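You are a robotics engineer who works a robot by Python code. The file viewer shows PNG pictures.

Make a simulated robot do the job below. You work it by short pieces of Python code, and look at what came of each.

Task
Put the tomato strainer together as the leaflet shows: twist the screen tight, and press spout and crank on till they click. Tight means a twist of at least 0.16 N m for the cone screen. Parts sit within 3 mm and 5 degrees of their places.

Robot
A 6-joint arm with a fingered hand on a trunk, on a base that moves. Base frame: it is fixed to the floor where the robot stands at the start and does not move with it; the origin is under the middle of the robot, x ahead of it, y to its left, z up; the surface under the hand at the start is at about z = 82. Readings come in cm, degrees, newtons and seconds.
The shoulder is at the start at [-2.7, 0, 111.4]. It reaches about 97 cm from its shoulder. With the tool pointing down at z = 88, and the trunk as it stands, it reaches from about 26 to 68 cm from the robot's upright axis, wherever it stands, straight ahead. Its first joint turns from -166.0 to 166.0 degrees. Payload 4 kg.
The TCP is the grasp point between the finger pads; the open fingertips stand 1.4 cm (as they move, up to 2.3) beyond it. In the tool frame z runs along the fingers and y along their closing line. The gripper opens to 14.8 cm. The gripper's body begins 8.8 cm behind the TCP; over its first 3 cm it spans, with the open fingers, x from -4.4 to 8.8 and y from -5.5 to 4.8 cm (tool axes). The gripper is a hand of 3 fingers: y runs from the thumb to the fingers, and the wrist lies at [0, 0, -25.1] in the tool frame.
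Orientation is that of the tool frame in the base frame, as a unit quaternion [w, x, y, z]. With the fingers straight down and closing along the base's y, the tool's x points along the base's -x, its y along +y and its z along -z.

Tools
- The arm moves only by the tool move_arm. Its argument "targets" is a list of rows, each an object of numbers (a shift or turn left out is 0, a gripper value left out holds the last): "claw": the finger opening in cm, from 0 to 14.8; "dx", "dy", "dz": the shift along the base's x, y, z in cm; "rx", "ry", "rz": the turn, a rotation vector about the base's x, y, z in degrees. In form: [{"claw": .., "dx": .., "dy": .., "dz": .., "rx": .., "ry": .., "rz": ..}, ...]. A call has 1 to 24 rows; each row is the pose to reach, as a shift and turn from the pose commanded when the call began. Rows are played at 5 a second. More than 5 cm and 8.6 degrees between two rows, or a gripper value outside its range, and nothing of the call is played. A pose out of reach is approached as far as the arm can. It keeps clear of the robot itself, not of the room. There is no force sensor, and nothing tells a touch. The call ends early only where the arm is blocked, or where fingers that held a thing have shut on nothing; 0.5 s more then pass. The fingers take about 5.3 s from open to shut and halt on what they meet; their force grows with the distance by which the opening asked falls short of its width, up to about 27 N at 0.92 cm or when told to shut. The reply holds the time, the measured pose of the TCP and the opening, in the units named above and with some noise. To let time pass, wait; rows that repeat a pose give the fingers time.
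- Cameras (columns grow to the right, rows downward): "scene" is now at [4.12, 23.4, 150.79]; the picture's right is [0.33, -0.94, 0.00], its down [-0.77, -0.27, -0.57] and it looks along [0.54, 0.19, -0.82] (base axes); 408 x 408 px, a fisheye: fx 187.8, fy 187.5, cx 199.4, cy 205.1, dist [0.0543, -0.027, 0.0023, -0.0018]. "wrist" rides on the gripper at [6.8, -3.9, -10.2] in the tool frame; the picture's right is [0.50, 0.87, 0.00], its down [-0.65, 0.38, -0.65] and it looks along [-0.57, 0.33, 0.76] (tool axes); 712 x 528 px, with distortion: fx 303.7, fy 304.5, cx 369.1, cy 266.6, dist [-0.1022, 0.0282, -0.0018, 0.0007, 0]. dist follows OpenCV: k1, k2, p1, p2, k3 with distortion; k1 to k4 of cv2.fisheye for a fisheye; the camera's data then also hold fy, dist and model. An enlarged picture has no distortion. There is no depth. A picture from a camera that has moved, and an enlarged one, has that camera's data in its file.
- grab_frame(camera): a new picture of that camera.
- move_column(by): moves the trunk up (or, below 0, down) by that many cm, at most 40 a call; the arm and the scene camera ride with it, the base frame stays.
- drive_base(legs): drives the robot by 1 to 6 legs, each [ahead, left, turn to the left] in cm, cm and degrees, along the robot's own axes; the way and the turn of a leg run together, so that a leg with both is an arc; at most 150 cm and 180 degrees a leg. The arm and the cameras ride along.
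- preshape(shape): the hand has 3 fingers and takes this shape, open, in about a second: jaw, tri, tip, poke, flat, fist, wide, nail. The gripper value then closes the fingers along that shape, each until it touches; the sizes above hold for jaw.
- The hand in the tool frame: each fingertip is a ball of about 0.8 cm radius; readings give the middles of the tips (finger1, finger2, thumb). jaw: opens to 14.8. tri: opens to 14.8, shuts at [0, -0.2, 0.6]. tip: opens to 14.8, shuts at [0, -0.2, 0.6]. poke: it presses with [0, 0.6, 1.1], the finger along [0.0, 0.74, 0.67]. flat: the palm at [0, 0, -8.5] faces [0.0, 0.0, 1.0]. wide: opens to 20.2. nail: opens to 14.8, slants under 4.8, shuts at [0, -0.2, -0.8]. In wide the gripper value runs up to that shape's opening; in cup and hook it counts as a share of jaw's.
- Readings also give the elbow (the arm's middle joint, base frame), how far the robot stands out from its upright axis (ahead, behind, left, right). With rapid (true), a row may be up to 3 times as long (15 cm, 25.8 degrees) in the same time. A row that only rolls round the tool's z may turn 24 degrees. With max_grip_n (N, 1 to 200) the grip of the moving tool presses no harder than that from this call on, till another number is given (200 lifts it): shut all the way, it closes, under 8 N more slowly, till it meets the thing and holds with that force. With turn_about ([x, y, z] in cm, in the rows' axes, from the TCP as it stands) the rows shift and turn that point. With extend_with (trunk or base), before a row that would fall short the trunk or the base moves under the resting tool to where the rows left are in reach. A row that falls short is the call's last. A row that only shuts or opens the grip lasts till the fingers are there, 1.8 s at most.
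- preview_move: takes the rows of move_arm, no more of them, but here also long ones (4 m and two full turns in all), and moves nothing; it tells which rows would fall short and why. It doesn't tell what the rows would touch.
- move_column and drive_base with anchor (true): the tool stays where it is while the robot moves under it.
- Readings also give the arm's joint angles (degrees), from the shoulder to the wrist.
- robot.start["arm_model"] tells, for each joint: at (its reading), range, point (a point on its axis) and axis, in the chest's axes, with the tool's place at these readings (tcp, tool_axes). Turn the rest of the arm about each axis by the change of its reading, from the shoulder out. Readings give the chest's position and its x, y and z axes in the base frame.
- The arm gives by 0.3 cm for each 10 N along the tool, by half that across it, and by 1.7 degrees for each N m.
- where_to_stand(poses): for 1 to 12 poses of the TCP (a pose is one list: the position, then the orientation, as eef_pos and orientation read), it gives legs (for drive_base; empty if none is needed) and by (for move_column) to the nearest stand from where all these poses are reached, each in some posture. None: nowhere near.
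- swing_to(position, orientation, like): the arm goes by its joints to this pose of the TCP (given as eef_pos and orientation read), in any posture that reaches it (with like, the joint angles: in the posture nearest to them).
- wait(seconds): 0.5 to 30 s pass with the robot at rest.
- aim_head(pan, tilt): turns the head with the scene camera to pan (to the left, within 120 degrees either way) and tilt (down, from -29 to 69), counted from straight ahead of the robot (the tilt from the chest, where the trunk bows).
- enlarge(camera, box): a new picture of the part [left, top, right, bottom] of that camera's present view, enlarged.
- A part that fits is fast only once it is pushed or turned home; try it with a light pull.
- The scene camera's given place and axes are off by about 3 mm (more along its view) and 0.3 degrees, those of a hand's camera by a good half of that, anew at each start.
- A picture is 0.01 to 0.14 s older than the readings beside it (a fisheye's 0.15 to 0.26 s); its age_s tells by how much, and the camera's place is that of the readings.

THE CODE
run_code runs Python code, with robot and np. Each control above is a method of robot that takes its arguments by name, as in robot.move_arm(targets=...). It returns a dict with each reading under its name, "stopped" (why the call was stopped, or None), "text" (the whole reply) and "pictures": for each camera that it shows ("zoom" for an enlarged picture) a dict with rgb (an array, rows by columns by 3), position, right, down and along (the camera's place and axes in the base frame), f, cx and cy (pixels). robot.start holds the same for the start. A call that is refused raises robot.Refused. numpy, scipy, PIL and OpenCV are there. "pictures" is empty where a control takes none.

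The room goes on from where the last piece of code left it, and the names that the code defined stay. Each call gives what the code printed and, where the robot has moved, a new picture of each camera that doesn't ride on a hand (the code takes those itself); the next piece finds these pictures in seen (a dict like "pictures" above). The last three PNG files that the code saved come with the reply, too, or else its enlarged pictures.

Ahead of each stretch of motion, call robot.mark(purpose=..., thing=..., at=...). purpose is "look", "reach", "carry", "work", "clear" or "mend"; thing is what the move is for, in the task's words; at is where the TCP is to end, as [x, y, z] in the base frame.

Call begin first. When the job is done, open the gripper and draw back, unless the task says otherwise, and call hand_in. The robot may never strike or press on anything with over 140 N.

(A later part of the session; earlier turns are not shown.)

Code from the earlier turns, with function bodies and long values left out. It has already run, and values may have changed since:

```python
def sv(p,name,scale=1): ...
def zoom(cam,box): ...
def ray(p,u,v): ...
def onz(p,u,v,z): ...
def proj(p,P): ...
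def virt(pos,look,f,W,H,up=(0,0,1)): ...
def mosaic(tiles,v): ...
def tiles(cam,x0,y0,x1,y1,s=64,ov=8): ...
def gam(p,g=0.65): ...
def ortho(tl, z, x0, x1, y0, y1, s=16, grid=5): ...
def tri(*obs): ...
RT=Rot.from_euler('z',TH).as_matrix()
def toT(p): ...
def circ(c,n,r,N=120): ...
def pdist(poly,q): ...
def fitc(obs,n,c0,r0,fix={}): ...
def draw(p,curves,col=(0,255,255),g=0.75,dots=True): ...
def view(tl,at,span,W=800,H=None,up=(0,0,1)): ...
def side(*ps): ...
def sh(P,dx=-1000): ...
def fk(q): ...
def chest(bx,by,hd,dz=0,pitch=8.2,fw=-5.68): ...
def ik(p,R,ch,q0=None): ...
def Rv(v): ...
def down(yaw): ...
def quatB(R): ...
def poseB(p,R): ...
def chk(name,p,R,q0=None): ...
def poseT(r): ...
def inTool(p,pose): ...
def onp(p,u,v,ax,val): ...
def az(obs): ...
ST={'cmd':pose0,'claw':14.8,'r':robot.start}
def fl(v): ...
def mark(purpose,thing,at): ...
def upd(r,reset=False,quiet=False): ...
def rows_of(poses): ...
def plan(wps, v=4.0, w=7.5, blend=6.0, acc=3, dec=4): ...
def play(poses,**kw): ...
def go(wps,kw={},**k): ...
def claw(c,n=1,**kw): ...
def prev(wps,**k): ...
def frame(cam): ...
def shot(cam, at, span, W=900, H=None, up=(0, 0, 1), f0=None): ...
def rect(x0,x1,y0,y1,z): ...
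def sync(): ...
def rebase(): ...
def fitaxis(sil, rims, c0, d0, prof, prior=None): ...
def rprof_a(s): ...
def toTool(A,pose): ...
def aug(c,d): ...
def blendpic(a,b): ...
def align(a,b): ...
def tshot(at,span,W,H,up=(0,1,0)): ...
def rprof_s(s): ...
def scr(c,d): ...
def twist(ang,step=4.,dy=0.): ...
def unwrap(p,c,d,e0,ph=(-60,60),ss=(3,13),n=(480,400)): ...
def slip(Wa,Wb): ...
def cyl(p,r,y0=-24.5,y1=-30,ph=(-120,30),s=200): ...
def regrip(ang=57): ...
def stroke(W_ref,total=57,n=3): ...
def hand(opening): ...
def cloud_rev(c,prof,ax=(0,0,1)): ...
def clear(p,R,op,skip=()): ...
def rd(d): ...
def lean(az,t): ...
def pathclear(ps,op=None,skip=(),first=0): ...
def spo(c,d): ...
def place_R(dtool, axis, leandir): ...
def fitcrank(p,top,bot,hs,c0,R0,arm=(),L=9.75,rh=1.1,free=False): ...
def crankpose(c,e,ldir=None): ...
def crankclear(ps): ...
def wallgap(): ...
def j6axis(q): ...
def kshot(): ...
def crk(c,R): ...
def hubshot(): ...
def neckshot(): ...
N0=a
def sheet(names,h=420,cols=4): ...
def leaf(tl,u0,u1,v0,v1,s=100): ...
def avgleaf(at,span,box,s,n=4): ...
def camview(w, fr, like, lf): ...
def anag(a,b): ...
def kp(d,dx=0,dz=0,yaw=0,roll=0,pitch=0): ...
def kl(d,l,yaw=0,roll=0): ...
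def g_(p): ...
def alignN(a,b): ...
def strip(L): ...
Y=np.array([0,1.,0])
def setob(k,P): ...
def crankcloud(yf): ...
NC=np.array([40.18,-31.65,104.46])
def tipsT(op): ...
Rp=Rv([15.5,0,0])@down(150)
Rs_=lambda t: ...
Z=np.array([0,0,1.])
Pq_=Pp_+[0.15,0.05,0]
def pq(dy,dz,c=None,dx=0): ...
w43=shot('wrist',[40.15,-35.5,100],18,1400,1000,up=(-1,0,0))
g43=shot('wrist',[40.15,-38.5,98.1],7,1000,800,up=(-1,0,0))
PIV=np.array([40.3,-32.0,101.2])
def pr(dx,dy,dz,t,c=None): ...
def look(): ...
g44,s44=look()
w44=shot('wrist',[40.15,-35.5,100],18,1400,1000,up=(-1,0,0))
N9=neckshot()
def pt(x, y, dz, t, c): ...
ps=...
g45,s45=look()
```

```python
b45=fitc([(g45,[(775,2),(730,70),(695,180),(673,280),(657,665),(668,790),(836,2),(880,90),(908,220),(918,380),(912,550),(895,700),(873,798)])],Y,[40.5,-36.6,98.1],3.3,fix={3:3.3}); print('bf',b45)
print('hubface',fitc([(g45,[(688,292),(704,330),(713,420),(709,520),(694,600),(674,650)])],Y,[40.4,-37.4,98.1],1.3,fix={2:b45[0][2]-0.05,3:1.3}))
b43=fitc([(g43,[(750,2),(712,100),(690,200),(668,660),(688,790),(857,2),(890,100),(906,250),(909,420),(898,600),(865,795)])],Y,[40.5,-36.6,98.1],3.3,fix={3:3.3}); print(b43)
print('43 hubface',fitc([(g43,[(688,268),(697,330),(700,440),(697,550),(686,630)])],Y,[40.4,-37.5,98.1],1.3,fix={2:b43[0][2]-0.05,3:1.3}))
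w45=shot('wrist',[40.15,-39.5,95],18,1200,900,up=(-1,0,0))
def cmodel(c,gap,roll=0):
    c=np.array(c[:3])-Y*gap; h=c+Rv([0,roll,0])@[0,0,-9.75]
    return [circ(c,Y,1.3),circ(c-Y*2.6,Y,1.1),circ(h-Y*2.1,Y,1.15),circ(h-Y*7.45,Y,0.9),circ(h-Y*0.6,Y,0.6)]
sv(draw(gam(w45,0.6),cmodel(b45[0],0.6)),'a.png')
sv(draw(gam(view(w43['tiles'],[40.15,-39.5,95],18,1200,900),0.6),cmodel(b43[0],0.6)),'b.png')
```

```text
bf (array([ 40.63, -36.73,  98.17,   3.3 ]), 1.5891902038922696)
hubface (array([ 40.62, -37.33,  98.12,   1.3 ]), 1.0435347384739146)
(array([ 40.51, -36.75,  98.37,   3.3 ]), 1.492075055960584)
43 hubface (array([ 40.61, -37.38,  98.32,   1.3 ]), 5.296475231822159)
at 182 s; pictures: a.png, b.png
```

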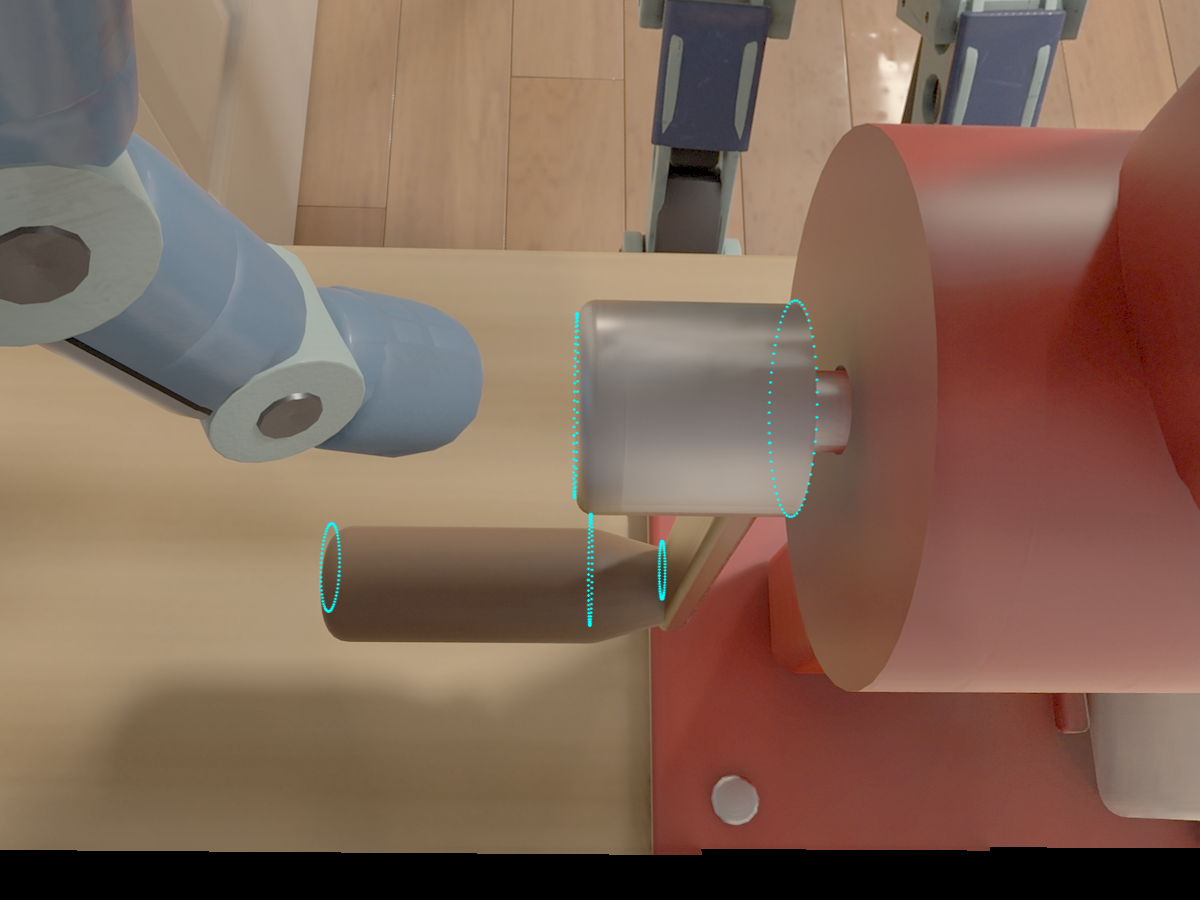

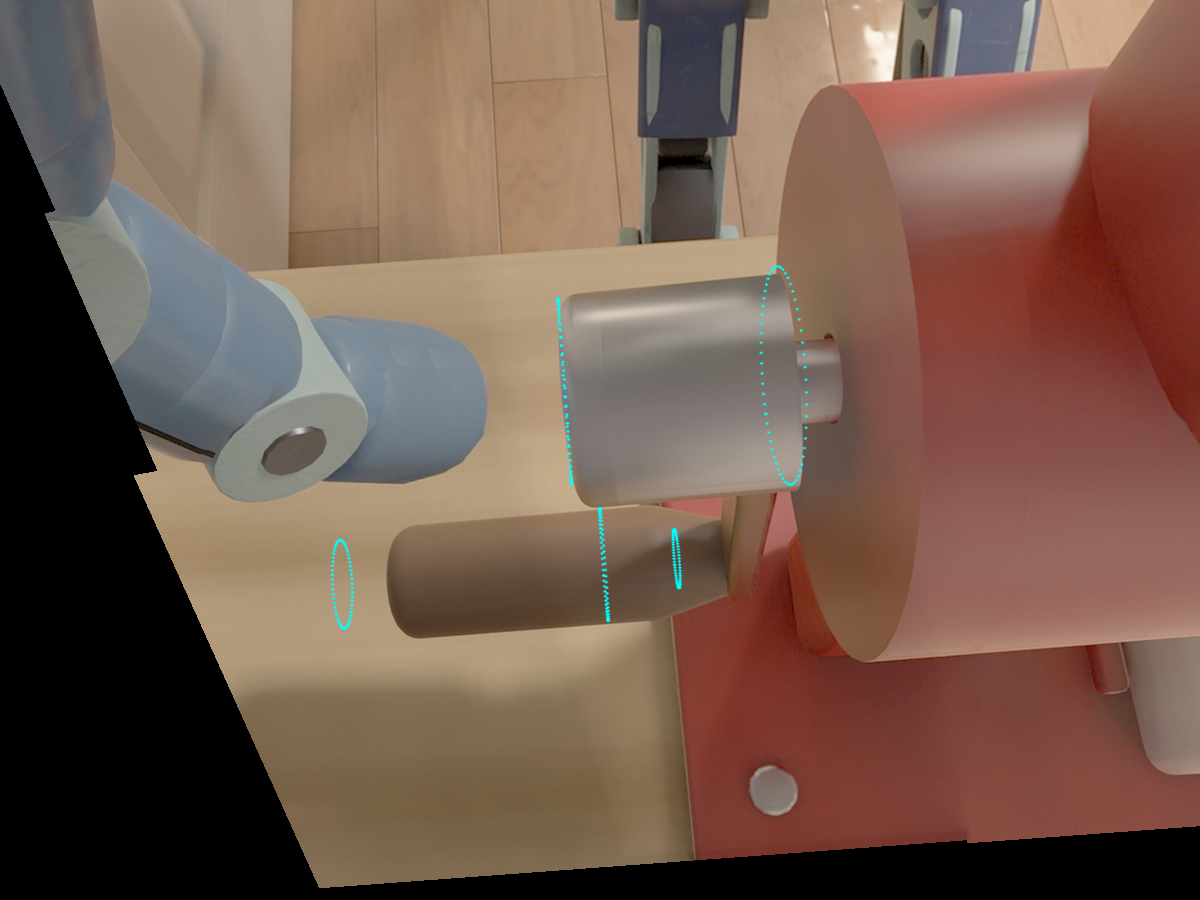

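```python
ps=[pt(40.1,-32.45,-0.5,0,9.8),pt(40.2,-32.25,0.1,0,9.8),pt(40.3,-32.1,0.9,0,9.5),pt(40.3,-31.9,1.6,0,8.95),pt(40.3,-31.65,2.15,0,8.4),pt(40.3,-31.4,2.5,0,7.85),pt(40.3,-31.15,2.7,0,7.3)]
print([np.round(p+R@tipsT(c)['f1'],2).tolist() for p,R,c in ps]); pathclear(ps,None,('crank',))
mark('reach','crank',ps[-1][0])
r=play(ps)
g46,s46=look(); N10=neckshot()
sv(strip([(n,globals()[n]) for n in ['N0','N1','N5','N10']]),'c.png')
```

```text
[[40.1, -41.96, 98.31], [40.2, -41.76, 98.91], [40.3, -41.36, 99.78], [40.3, -40.7, 100.61], [40.3, -40.0, 101.29], [40.3, -39.29, 101.76], [40.3, -38.58, 102.09]]
{'body': (0.4, 0)}
t 184.3 stopped None | p [ 38.09 -35.05 103.64] err [ 0.02 -0.02 -0.06] rot err [ 0.02  0.29 -0.06] | w 7.01 tips [[3.66, 2.12, 0.67], [-3.69, 2.2, 0.63], [0.05, -4.35, 0.55]] | q [29.0, 9.8, 0.0, 110.9, 19.9, 61.7, 80.2] base [19.05, -10.31, 57.4] chest [16.04, -15.1, 111.74]
cam err [-0.07 -0.12 -0.07] tips [[40.1, -38.49, 101.98], [33.7, -35.03, 103.02], [40.22, -31.39, 104.1]]
at 184 s; pictures: scene, a.png, b.png, c.png
```

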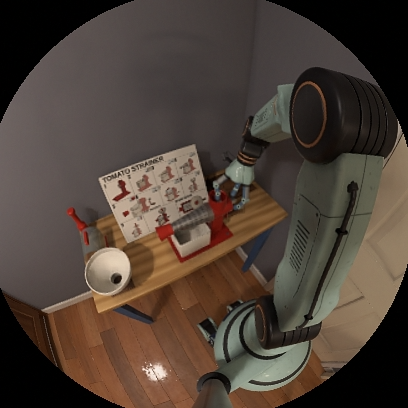

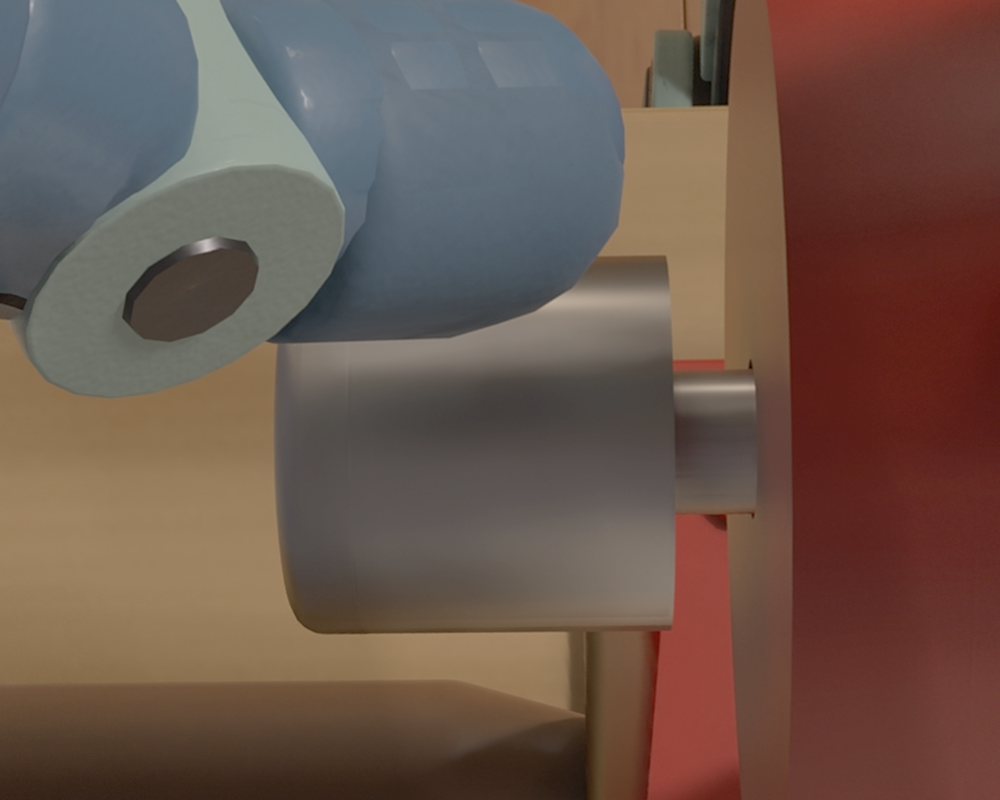

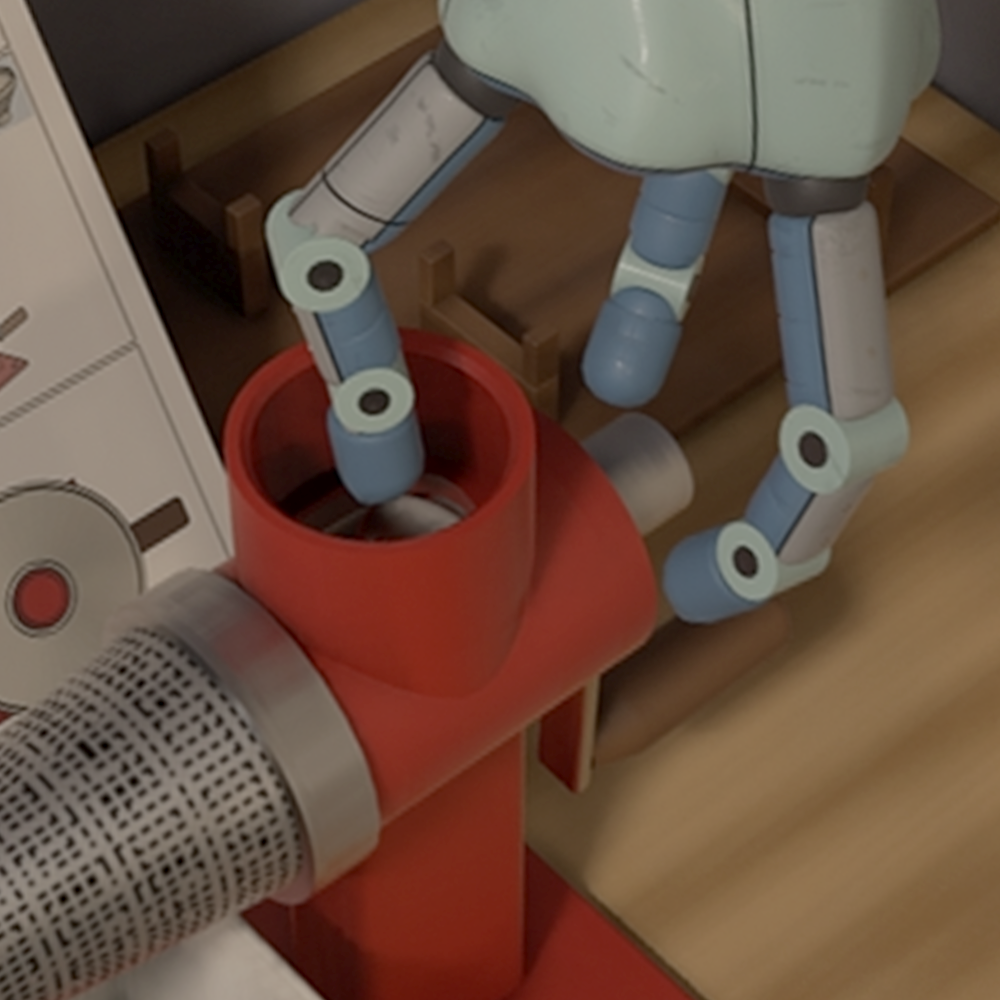

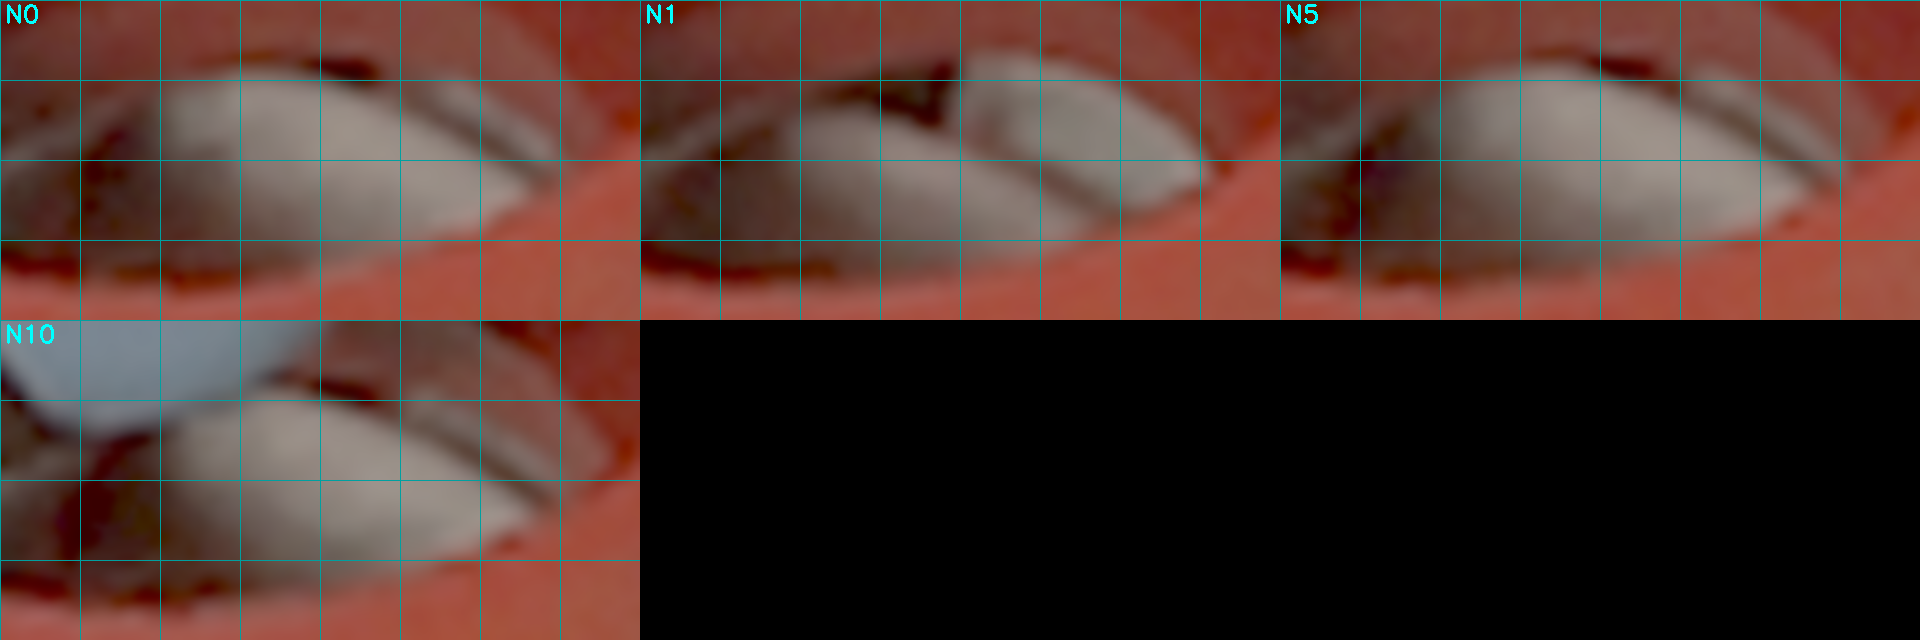

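```python
def pf(x,y,z,t):
    R=Rv([t,0,0])@Rp; return (np.array([x,y,z])-R@tipsT(7.1)['f1'],R,None)
ps=[pf(40.35,-38.3,101.5,1),pf(40.4,-38.15,100.7,2.2),pf(40.4,-38.1,100.1,3),pf(40.4,-38.15,99.7,3),pf(40.4,-38.35,99.55,3),pf(40.4,-38.6,99.55,3)]
pathclear(ps,7.1,('crank',))
mark('work','crank',ps[-1][0])
r=play(ps)
g47,s47=look()
w47=shot('wrist',[40.15,-39.5,95],18,1200,900,up=(-1,0,0)); sv(draw(gam(w47,0.6),cmodel(b45[0],0.6)),'c.png')
```

```text
{'body': (0.5, 3)}
t 186.0 stopped None | p [ 38.42 -35.21 101.51] err [0.2 0.  0.2] rot err [-0.26 -0.24  0.09] | w 7.13 tips [[3.49, 1.97, 0.48], [-3.8, 2.09, 0.63], [-0.06, -4.43, 0.46]] | q [30.3, 12.8, 0.0, 111.3, 23.0, 60.3, 76.2] base [19.05, -10.31, 57.4] chest [16.0, -15.12, 111.74]
cam err [ 0.08 -0.17  0.22] tips [[40.34, -38.51, 100.01], [33.97, -35.1, 100.96], [40.46, -31.57, 102.32]]
at 186 s; pictures: scene, a.png, b.png, c.png
```

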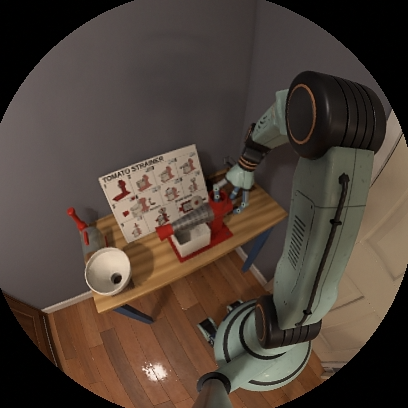

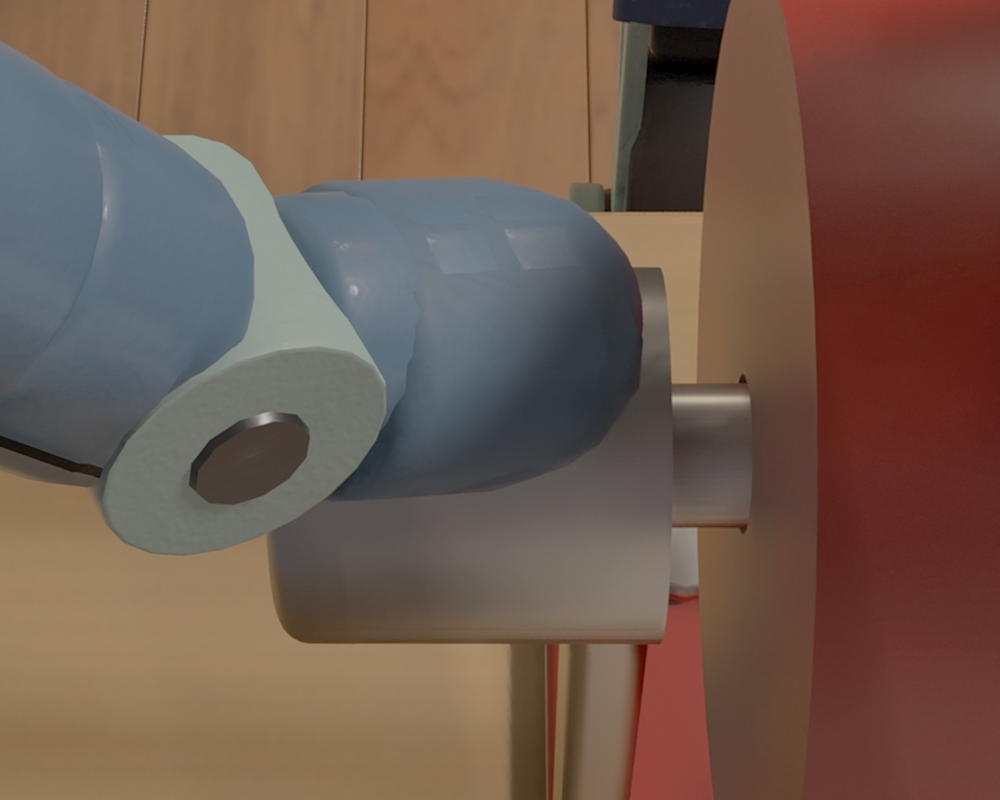

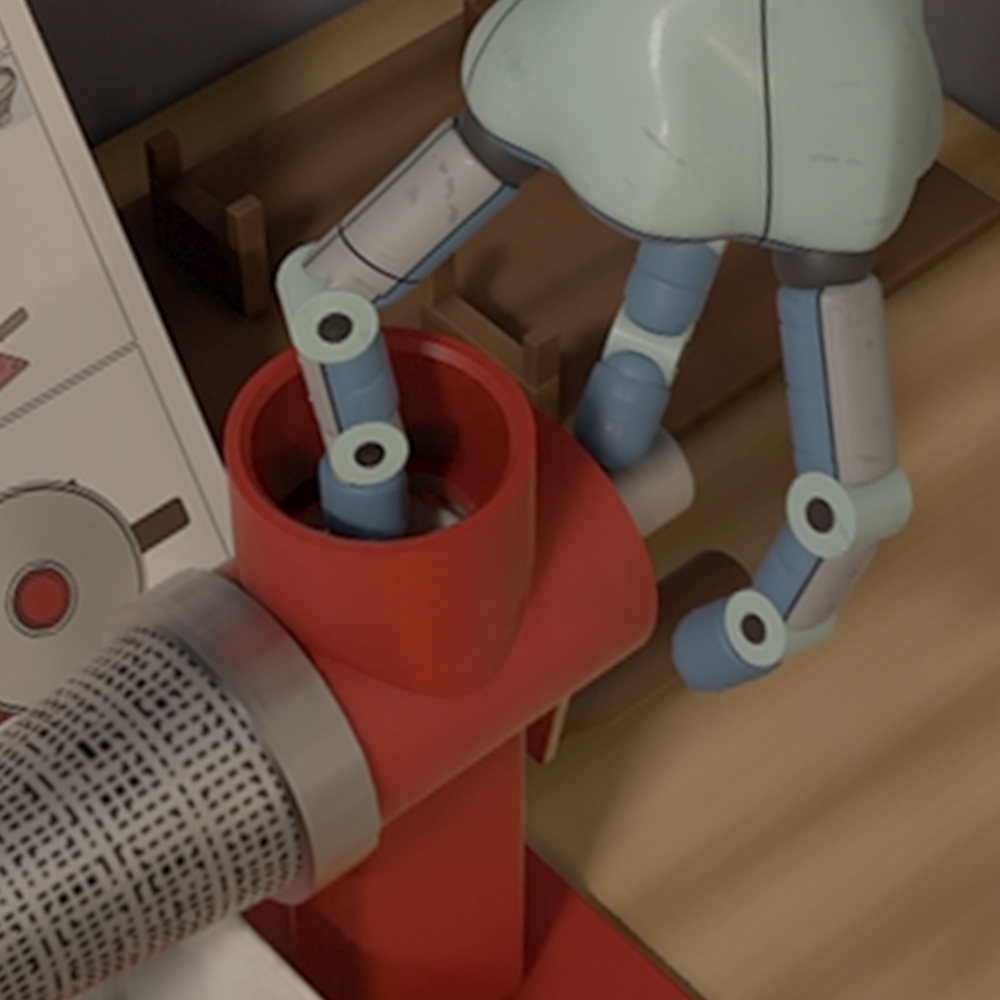

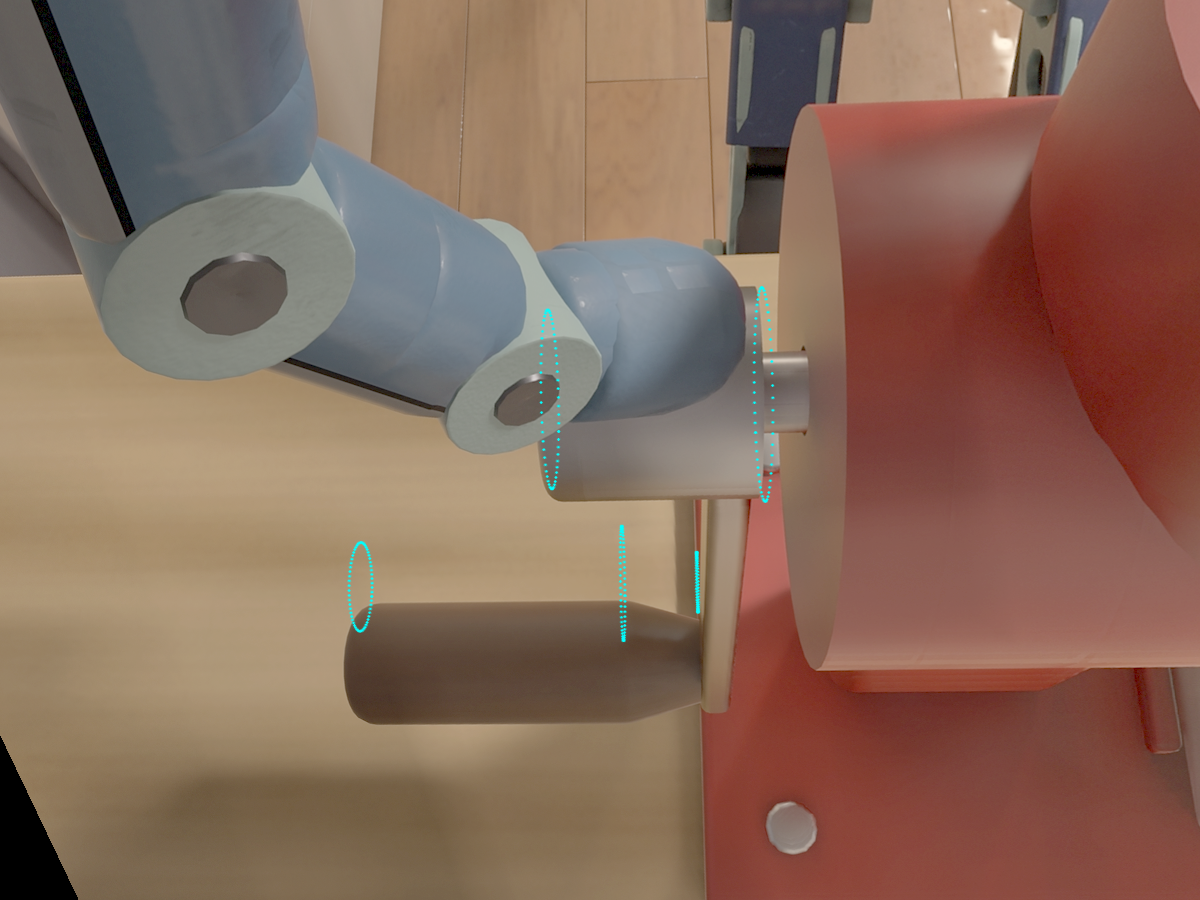

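```python
mark('work','crank',pf(40.6,-39.0,99.55,3)[0])
r=play([pf(40.5,-38.8,99.5,3),pf(40.6,-39.0,99.55,3)])
g48,s48=look()
ps=[pf(40.6,-38.9,99.95,3),pf(40.6,-38.75,100.6,3),pf(40.5,-38.6,101.8,2),pf(40.4,-38.5,103.6,0),pf(40.4,-38.3,105.6,-4),pf(40.4,-38.0,107.2,-8),pf(40.4,-37.7,108.2,-11),pf(40.4,-37.5,108.6,-12)]
pathclear(ps,7.1,('crank',)); mark('clear','crank',ps[-1][0])
r=play(ps)
f=sync(); g49=shot('wrist',[40.15,-38.5,98.1],7,1000,800,up=(-1,0,0)); w49=shot('wrist',[40.15,-37.5,95],24,1300,900,up=(-1,0,0))
N11=neckshot()
sv(side(gam(g48,0.6),gam(g49,0.6)),'a.png'); sv(draw(gam(w49,0.6),cmodel(b45[0],0.6)),'b.png'); sv(side(gam(N0,0.6),gam(N11,0.6)),'c.png')
```

```text
t 186.9 stopped None | p [ 38.31 -35.41 101.61] err [-0.11  0.2   0.3 ] rot err [-0.18  0.02  0.02] | w 7.13 tips [[3.45, 1.98, 0.54], [-3.8, 2.09, 0.63], [-0.06, -4.43, 0.46]] | q [30.6, 13.1, 0.0, 110.7, 23.0, 60.8, 76.1] base [19.04, -10.31, 57.4] chest [16.06, -15.09, 111.72]
cam err [-0.07 -0.02  0.33] tips [[40.36, -38.73, 100.05], [34.02, -35.36, 101.07], [40.51, -31.82, 102.43]]
{'body': (0.7, 0)}
t 188.8 stopped None | p [ 38.27 -33.8  109.47] err [ 0.04 -0.03  0.04] rot err [ 0.06  0.41 -0.08] | w 7.39 tips [[3.83, 2.29, 0.63], [-3.8, 2.09, 0.63], [-0.06, -4.43, 0.46]] | q [21.1, 1.3, 0.0, 109.6, 6.8, 63.1, 96.2] base [19.05, -10.31, 57.4] chest [15.93, -15.13, 111.9]
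at 189 s; pictures: scene, a.png, b.png, c.png
```

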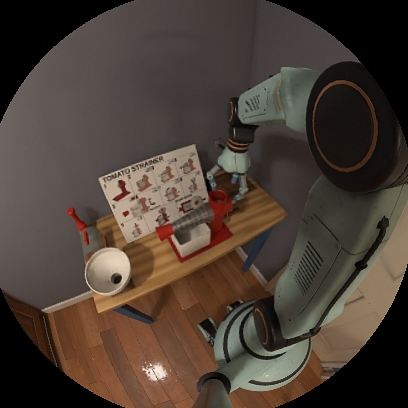

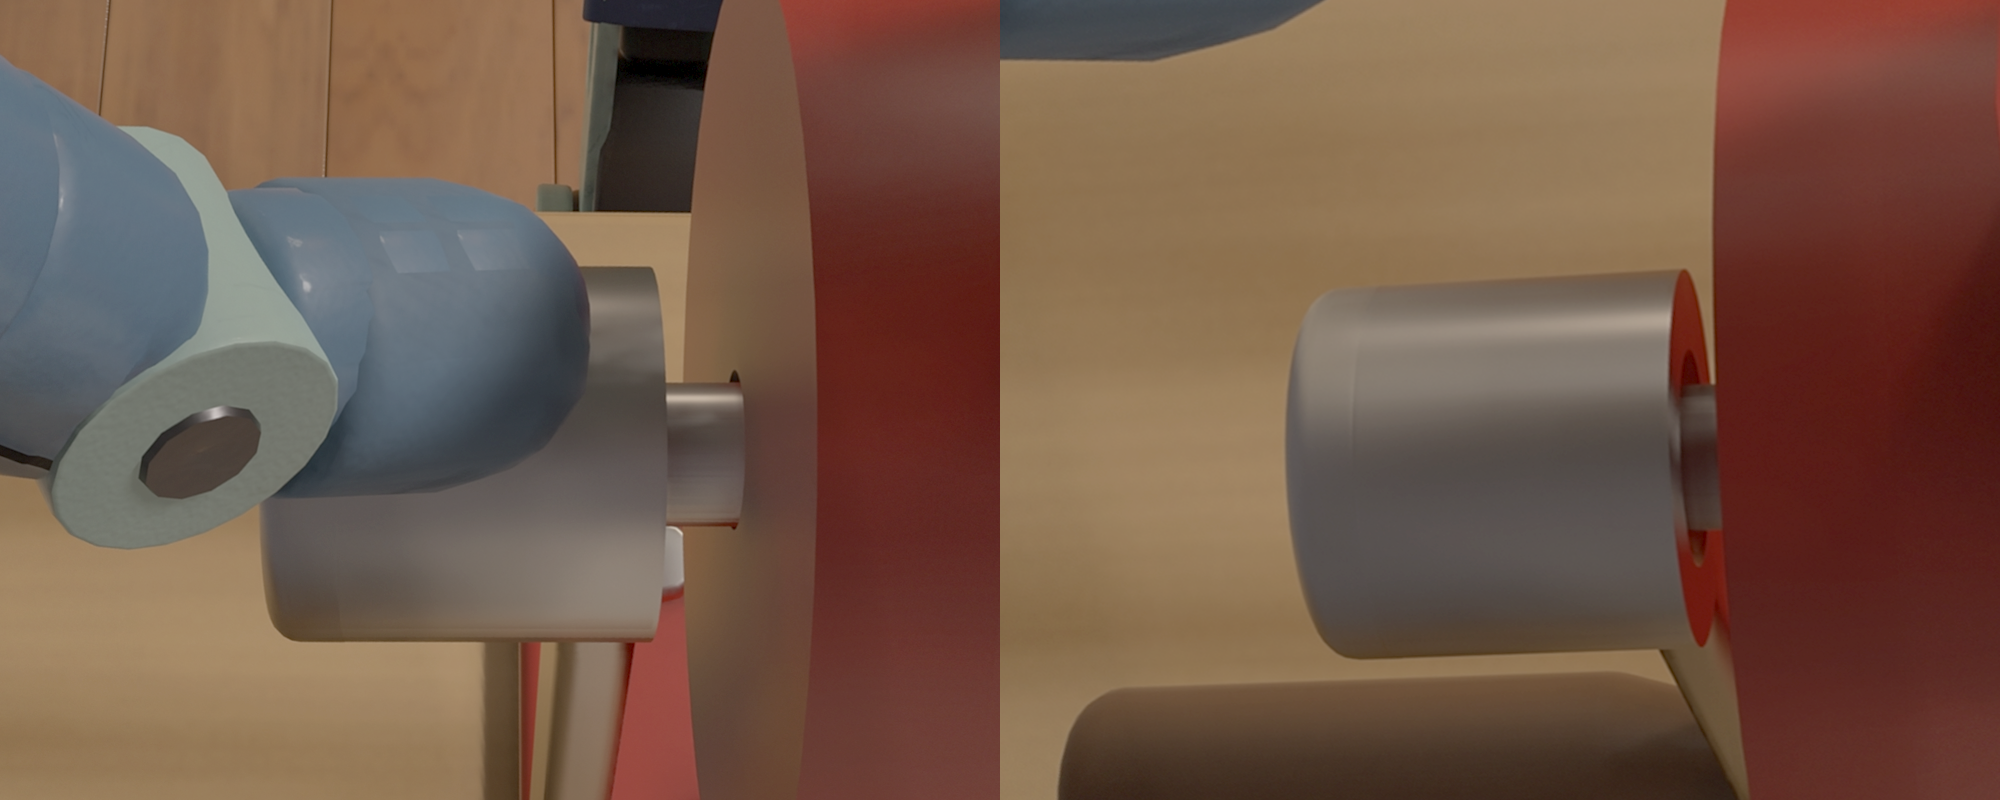

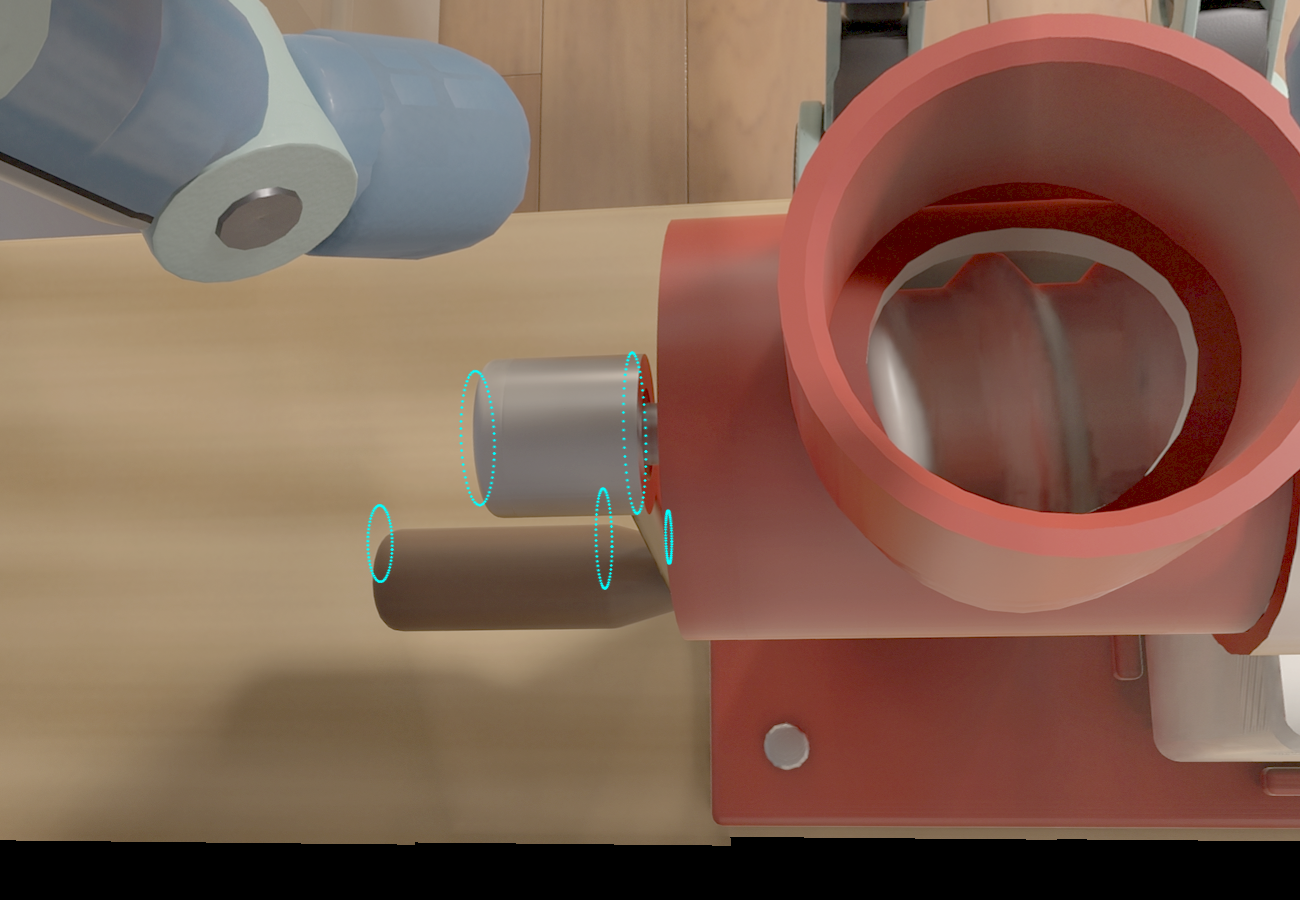

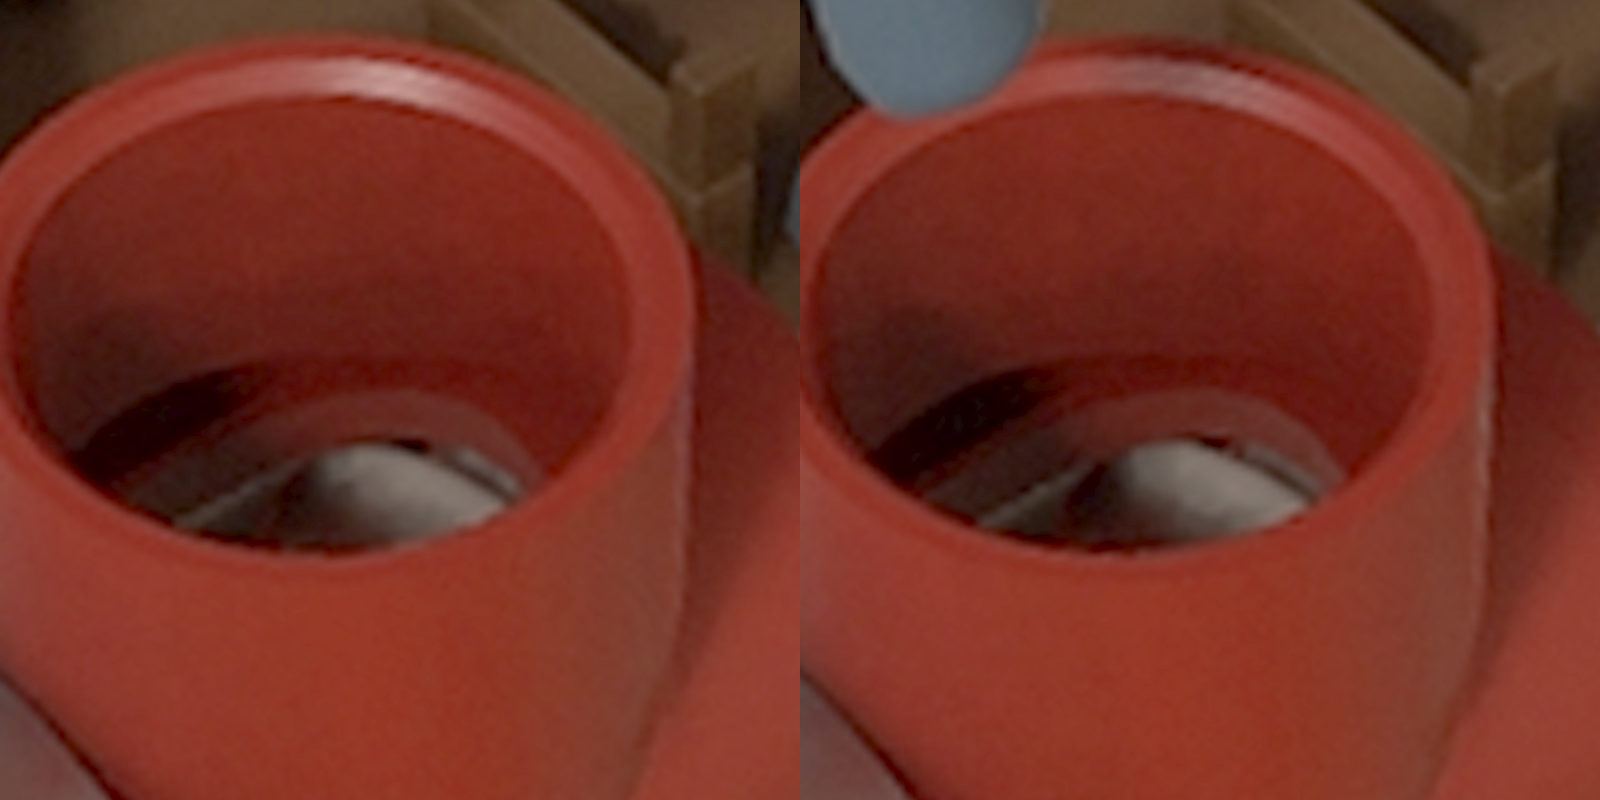

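```python
setob('crank',crankcloud(-37.25))
print(ST['r']['stands out'])
for st in [(1.62,-21.6),(1.62,-8),(3,-3)]:
    ch=chest(st[0],st[1],0.1); print(st)
    q=np.array(ST['r']['joint angles'])
    for nm,p,R in [('guard180',[55,18,95],down(180)),('guard180up',[55,18,110],down(180)),('gplace90',[40.15,-20.15,104],down(90)),('gplace90up',[40.15,-20.15,117],down(90)),('hop90',[37.8,12.7,93],down(90)),('hopup',[40.2,-31.65,118],down(90)),('push',[67.56,21.87,98],lean(200,35)@down(90)),('pushup',[64,20,108],lean(200,35)@down(90)),('pushover',[40.2,-31.65,131],lean(150,35)@down(40)),('pushin',[40.2,-31.65,117],lean(150,35)@down(40))]:
        q=chk(nm,np.array(p,float),R,q)
ch=chest(1.62,-21.6,0.1)
sL=shot('scene',[52,17,90],42,1300,1100); sv(gam(sL,0.7),'a.png')
```

```text
[47.5, 28.5, 35.8, 26.0]
(1.62, -21.6)
guard180       [-36.  54.   0.  46.  -5.  73. 127.] 0.0 elbow [ 27.59  -2.45 126.37] wrist [ 54.99  18.   120.07]
guard180up     [-37.  58.   0.  12.  -5. 103. 126.] 0.2 elbow [ 27.95  -1.09 123.63] wrist [ 54.79  17.85 135.02]
gplace90       [  -2.  462.    0. -811.   -1.  522.  181.] 0.0 elbow [ 32.84 -20.24  95.08] wrist [ 40.14 -20.15 129.07]
gplace90up     [  -2.  442.    0. -797.   -1.  527.  181.] 0.0 elbow [ 36.32 -20.11 107.51] wrist [ 40.14 -20.15 142.07]
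hop90          [ -42.  472.    0. -796.   -8.  497.  216.] 0.0 elbow [20.64  0.8  90.27] wrist [ 37.79  12.7  118.07]
hopup          [  16.  440.    0. -794.    9.  525.  173.] 0.0 elbow [ 35.09 -31.61 108.68] wrist [ 40.19 -31.65 143.07]
push           [ -36.  451.    0. -750.  -13.  437.  213.] 0.0 elbow [ 28.23   0.22 102.33] wrist [ 54.04  16.95 118.53]
pushup         [ -37.  446.    0. -758.  -14.  451.  211.] 0.0 elbow [ 28.41   1.06 105.62] wrist [ 50.48  15.08 128.53]
pushover       [   7.  426.    0. -802.  -26.  512.  196.] 0.0 elbow [ 35.72 -26.06 117.73] wrist [ 27.74 -24.45 151.53]
pushin         [   7.  448.    0. -823.  -27.  512.  196.] 0.0 elbow [ 35.51 -25.9  103.68] wrist [ 27.74 -24.45 137.53]
(1.62, -8)
guard180       [-26.  40.   0.  73.  -4.  60. 117.] 0.0 elbow [ 26.59   3.58 134.01] wrist [ 54.99  18.   120.07]
guard180up     [-26.  33.   0.  60.  -4.  80. 117.] 0.0 elbow [ 23.95   2.51 137.35] wrist [ 54.99  18.   135.07]
gplace90       [ 18.   7.   0. 112.   3.  53. 161.] 0.0 elbow [ 11.74 -10.43 146.6 ] wrist [ 40.15 -20.15 129.07]
gplace90up     [ 19.  -0.   0.  98.   3.  74. 161.] 0.0 elbow [  7.68  -9.15 147.88] wrist [ 40.15 -20.15 142.07]
hop90          [-29.  19.   0. 116.  -6.  38. 214.] 0.0 elbow [ 17.51  -0.34 143.11] wrist [ 37.79  12.7  118.07]
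hopup          [ 33.   7.   0.  88.   5.  78. 146.] 0.0 elbow [ 11.26 -12.68 146.54] wrist [ 40.2  -31.64 143.07]
push           [-25.  39.   0.  77. 165. -22.  36.] 0.0 elbow [ 26.4    3.14 134.46] wrist [ 54.05  16.95 118.54]
pushup         [-25.  26.   0.  83. 168. -29.  33.] 0.0 elbow [ 21.23   0.52 140.38] wrist [ 50.49  15.08 128.54]
pushover       [ 36. -15.   0. 100. 189. -54.  13.] 0.0 elbow [ -0.58  -4.5  148.77] wrist [ 27.75 -24.46 151.54]
pushin         [ 34. -12.   0. 121. 191. -30.  10.] 0.0 elbow [  0.77  -5.66 148.82] wrist [ 27.75 -24.46 137.54]
(3, -3)
guard180       [-22.  35.   0.  82.  -4.  56. 114.] 0.0 elbow [ 26.79   5.99 136.47] wrist [ 54.99  18.   120.07]
guard180up     [-22.  27.   0.  70.  -3.  75. 113.] 0.0 elbow [ 23.26   4.71 140.1 ] wrist [ 54.99  18.   135.07]
gplace90       [ 25.   7.   0. 111.   4.  54. 153.] 0.0 elbow [ 13.24  -6.62 146.45] wrist [ 40.15 -20.14 129.07]
gplace90up     [ 26.   1.   0.  98.   4.  74. 153.] 0.0 elbow [  9.43  -4.88 147.76] wrist [ 40.15 -20.14 142.07]
hop90          [-23.  15.   0. 123.  -6.  35. 208.] 0.0 elbow [ 17.5    2.36 144.34] wrist [ 37.79  12.7  118.07]
hopup          [ 39.  10.   0.  84.   5.  79. 140.] 0.0 elbow [ 13.45  -9.62 145.93] wrist [ 40.2  -31.64 143.07]
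push           [-21.  34.   0.  86.  -9.  17. 208.] 0.0 elbow [ 26.67   5.6  136.72] wrist [ 54.04  16.95 118.53]
pushup         [-21.  21.   0.  91.  -7.  26. 205.] 0.0 elbow [ 20.85   3.11 142.22] wrist [ 50.48  15.08 128.53]
pushover       [ 45. -12.   0.  98.  16.  55. 182.] 0.0 elbow [  2.93  -0.27 148.74] wrist [ 27.75 -24.45 151.53]
pushin         [ 43.  -9.   0. 118.  22.  32. 174.] 0.0 elbow [  4.09  -1.56 148.72] wrist [ 27.75 -24.45 137.53]
at 189 s; pictures: a.png
```

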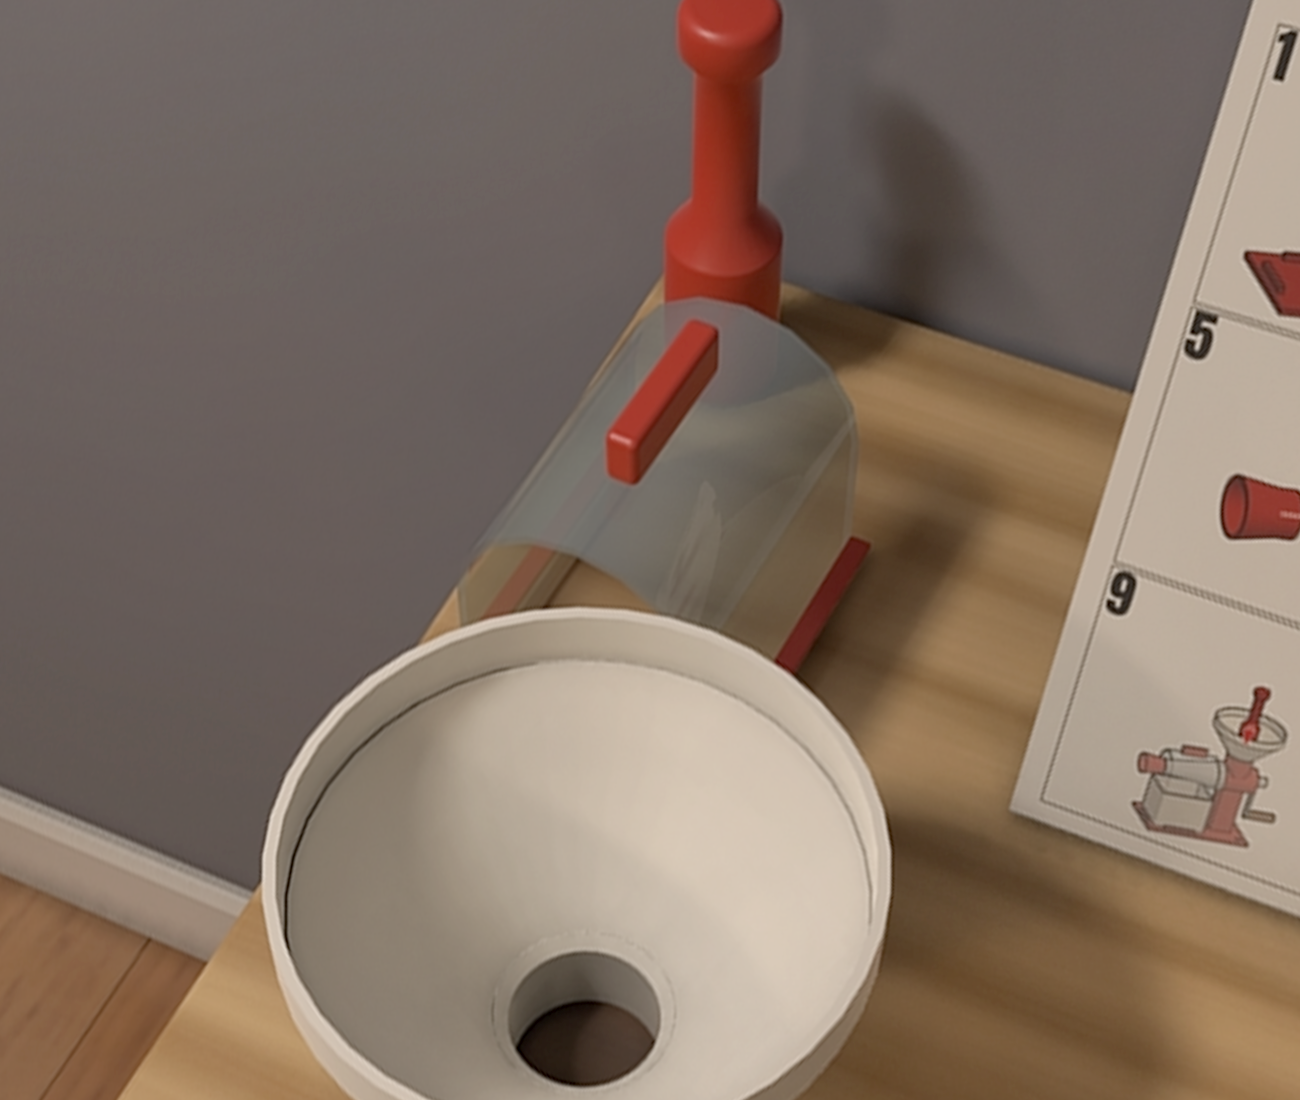

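```python
mark('reach','guard',ST['cmd'][0]+[0,15,0])
r=robot.drive_base(legs=[[0,15,0]]); upd(r,True)
bT=RT.T@np.r_[r['robot x, y, heading'][:2],0]; print(bT); ch=chest(bT[0],bT[1],r['robot x, y, heading'][2]-57.3)
sM=shot('scene',[55,18,90],30,1100,1100); sv(gam(sM,0.7),'a.png')
sN=shot('scene',[40.2,-25,95],42,1400,1100)
sv(draw(gam(sN,0.7),[circ(NC,Z,3.19),np.array([[35.15,-13.65,92.8],[45.15,-13.65,92.8],[45.15,-26.65,92.8],[35.15,-26.65,92.8]])]),'b.png')
```

```text
t 190.6 stopped None | p [ 38.21 -18.64 109.51] err [0. 0. 0.] rot err [0. 0. 0.] | w 7.39 tips [[3.83, 2.29, 0.63], [-3.8, 2.09, 0.63], [-0.06, -4.43, 0.46]] | q [21.2, 1.3, 0.0, 109.7, 6.9, 63.1, 96.1] base [6.34, -2.74, 57.4] chest [3.2, -7.02, 111.85]
[ 1.12 -6.82  0.  ]
at 191 s; pictures: scene, a.png, b.png
```

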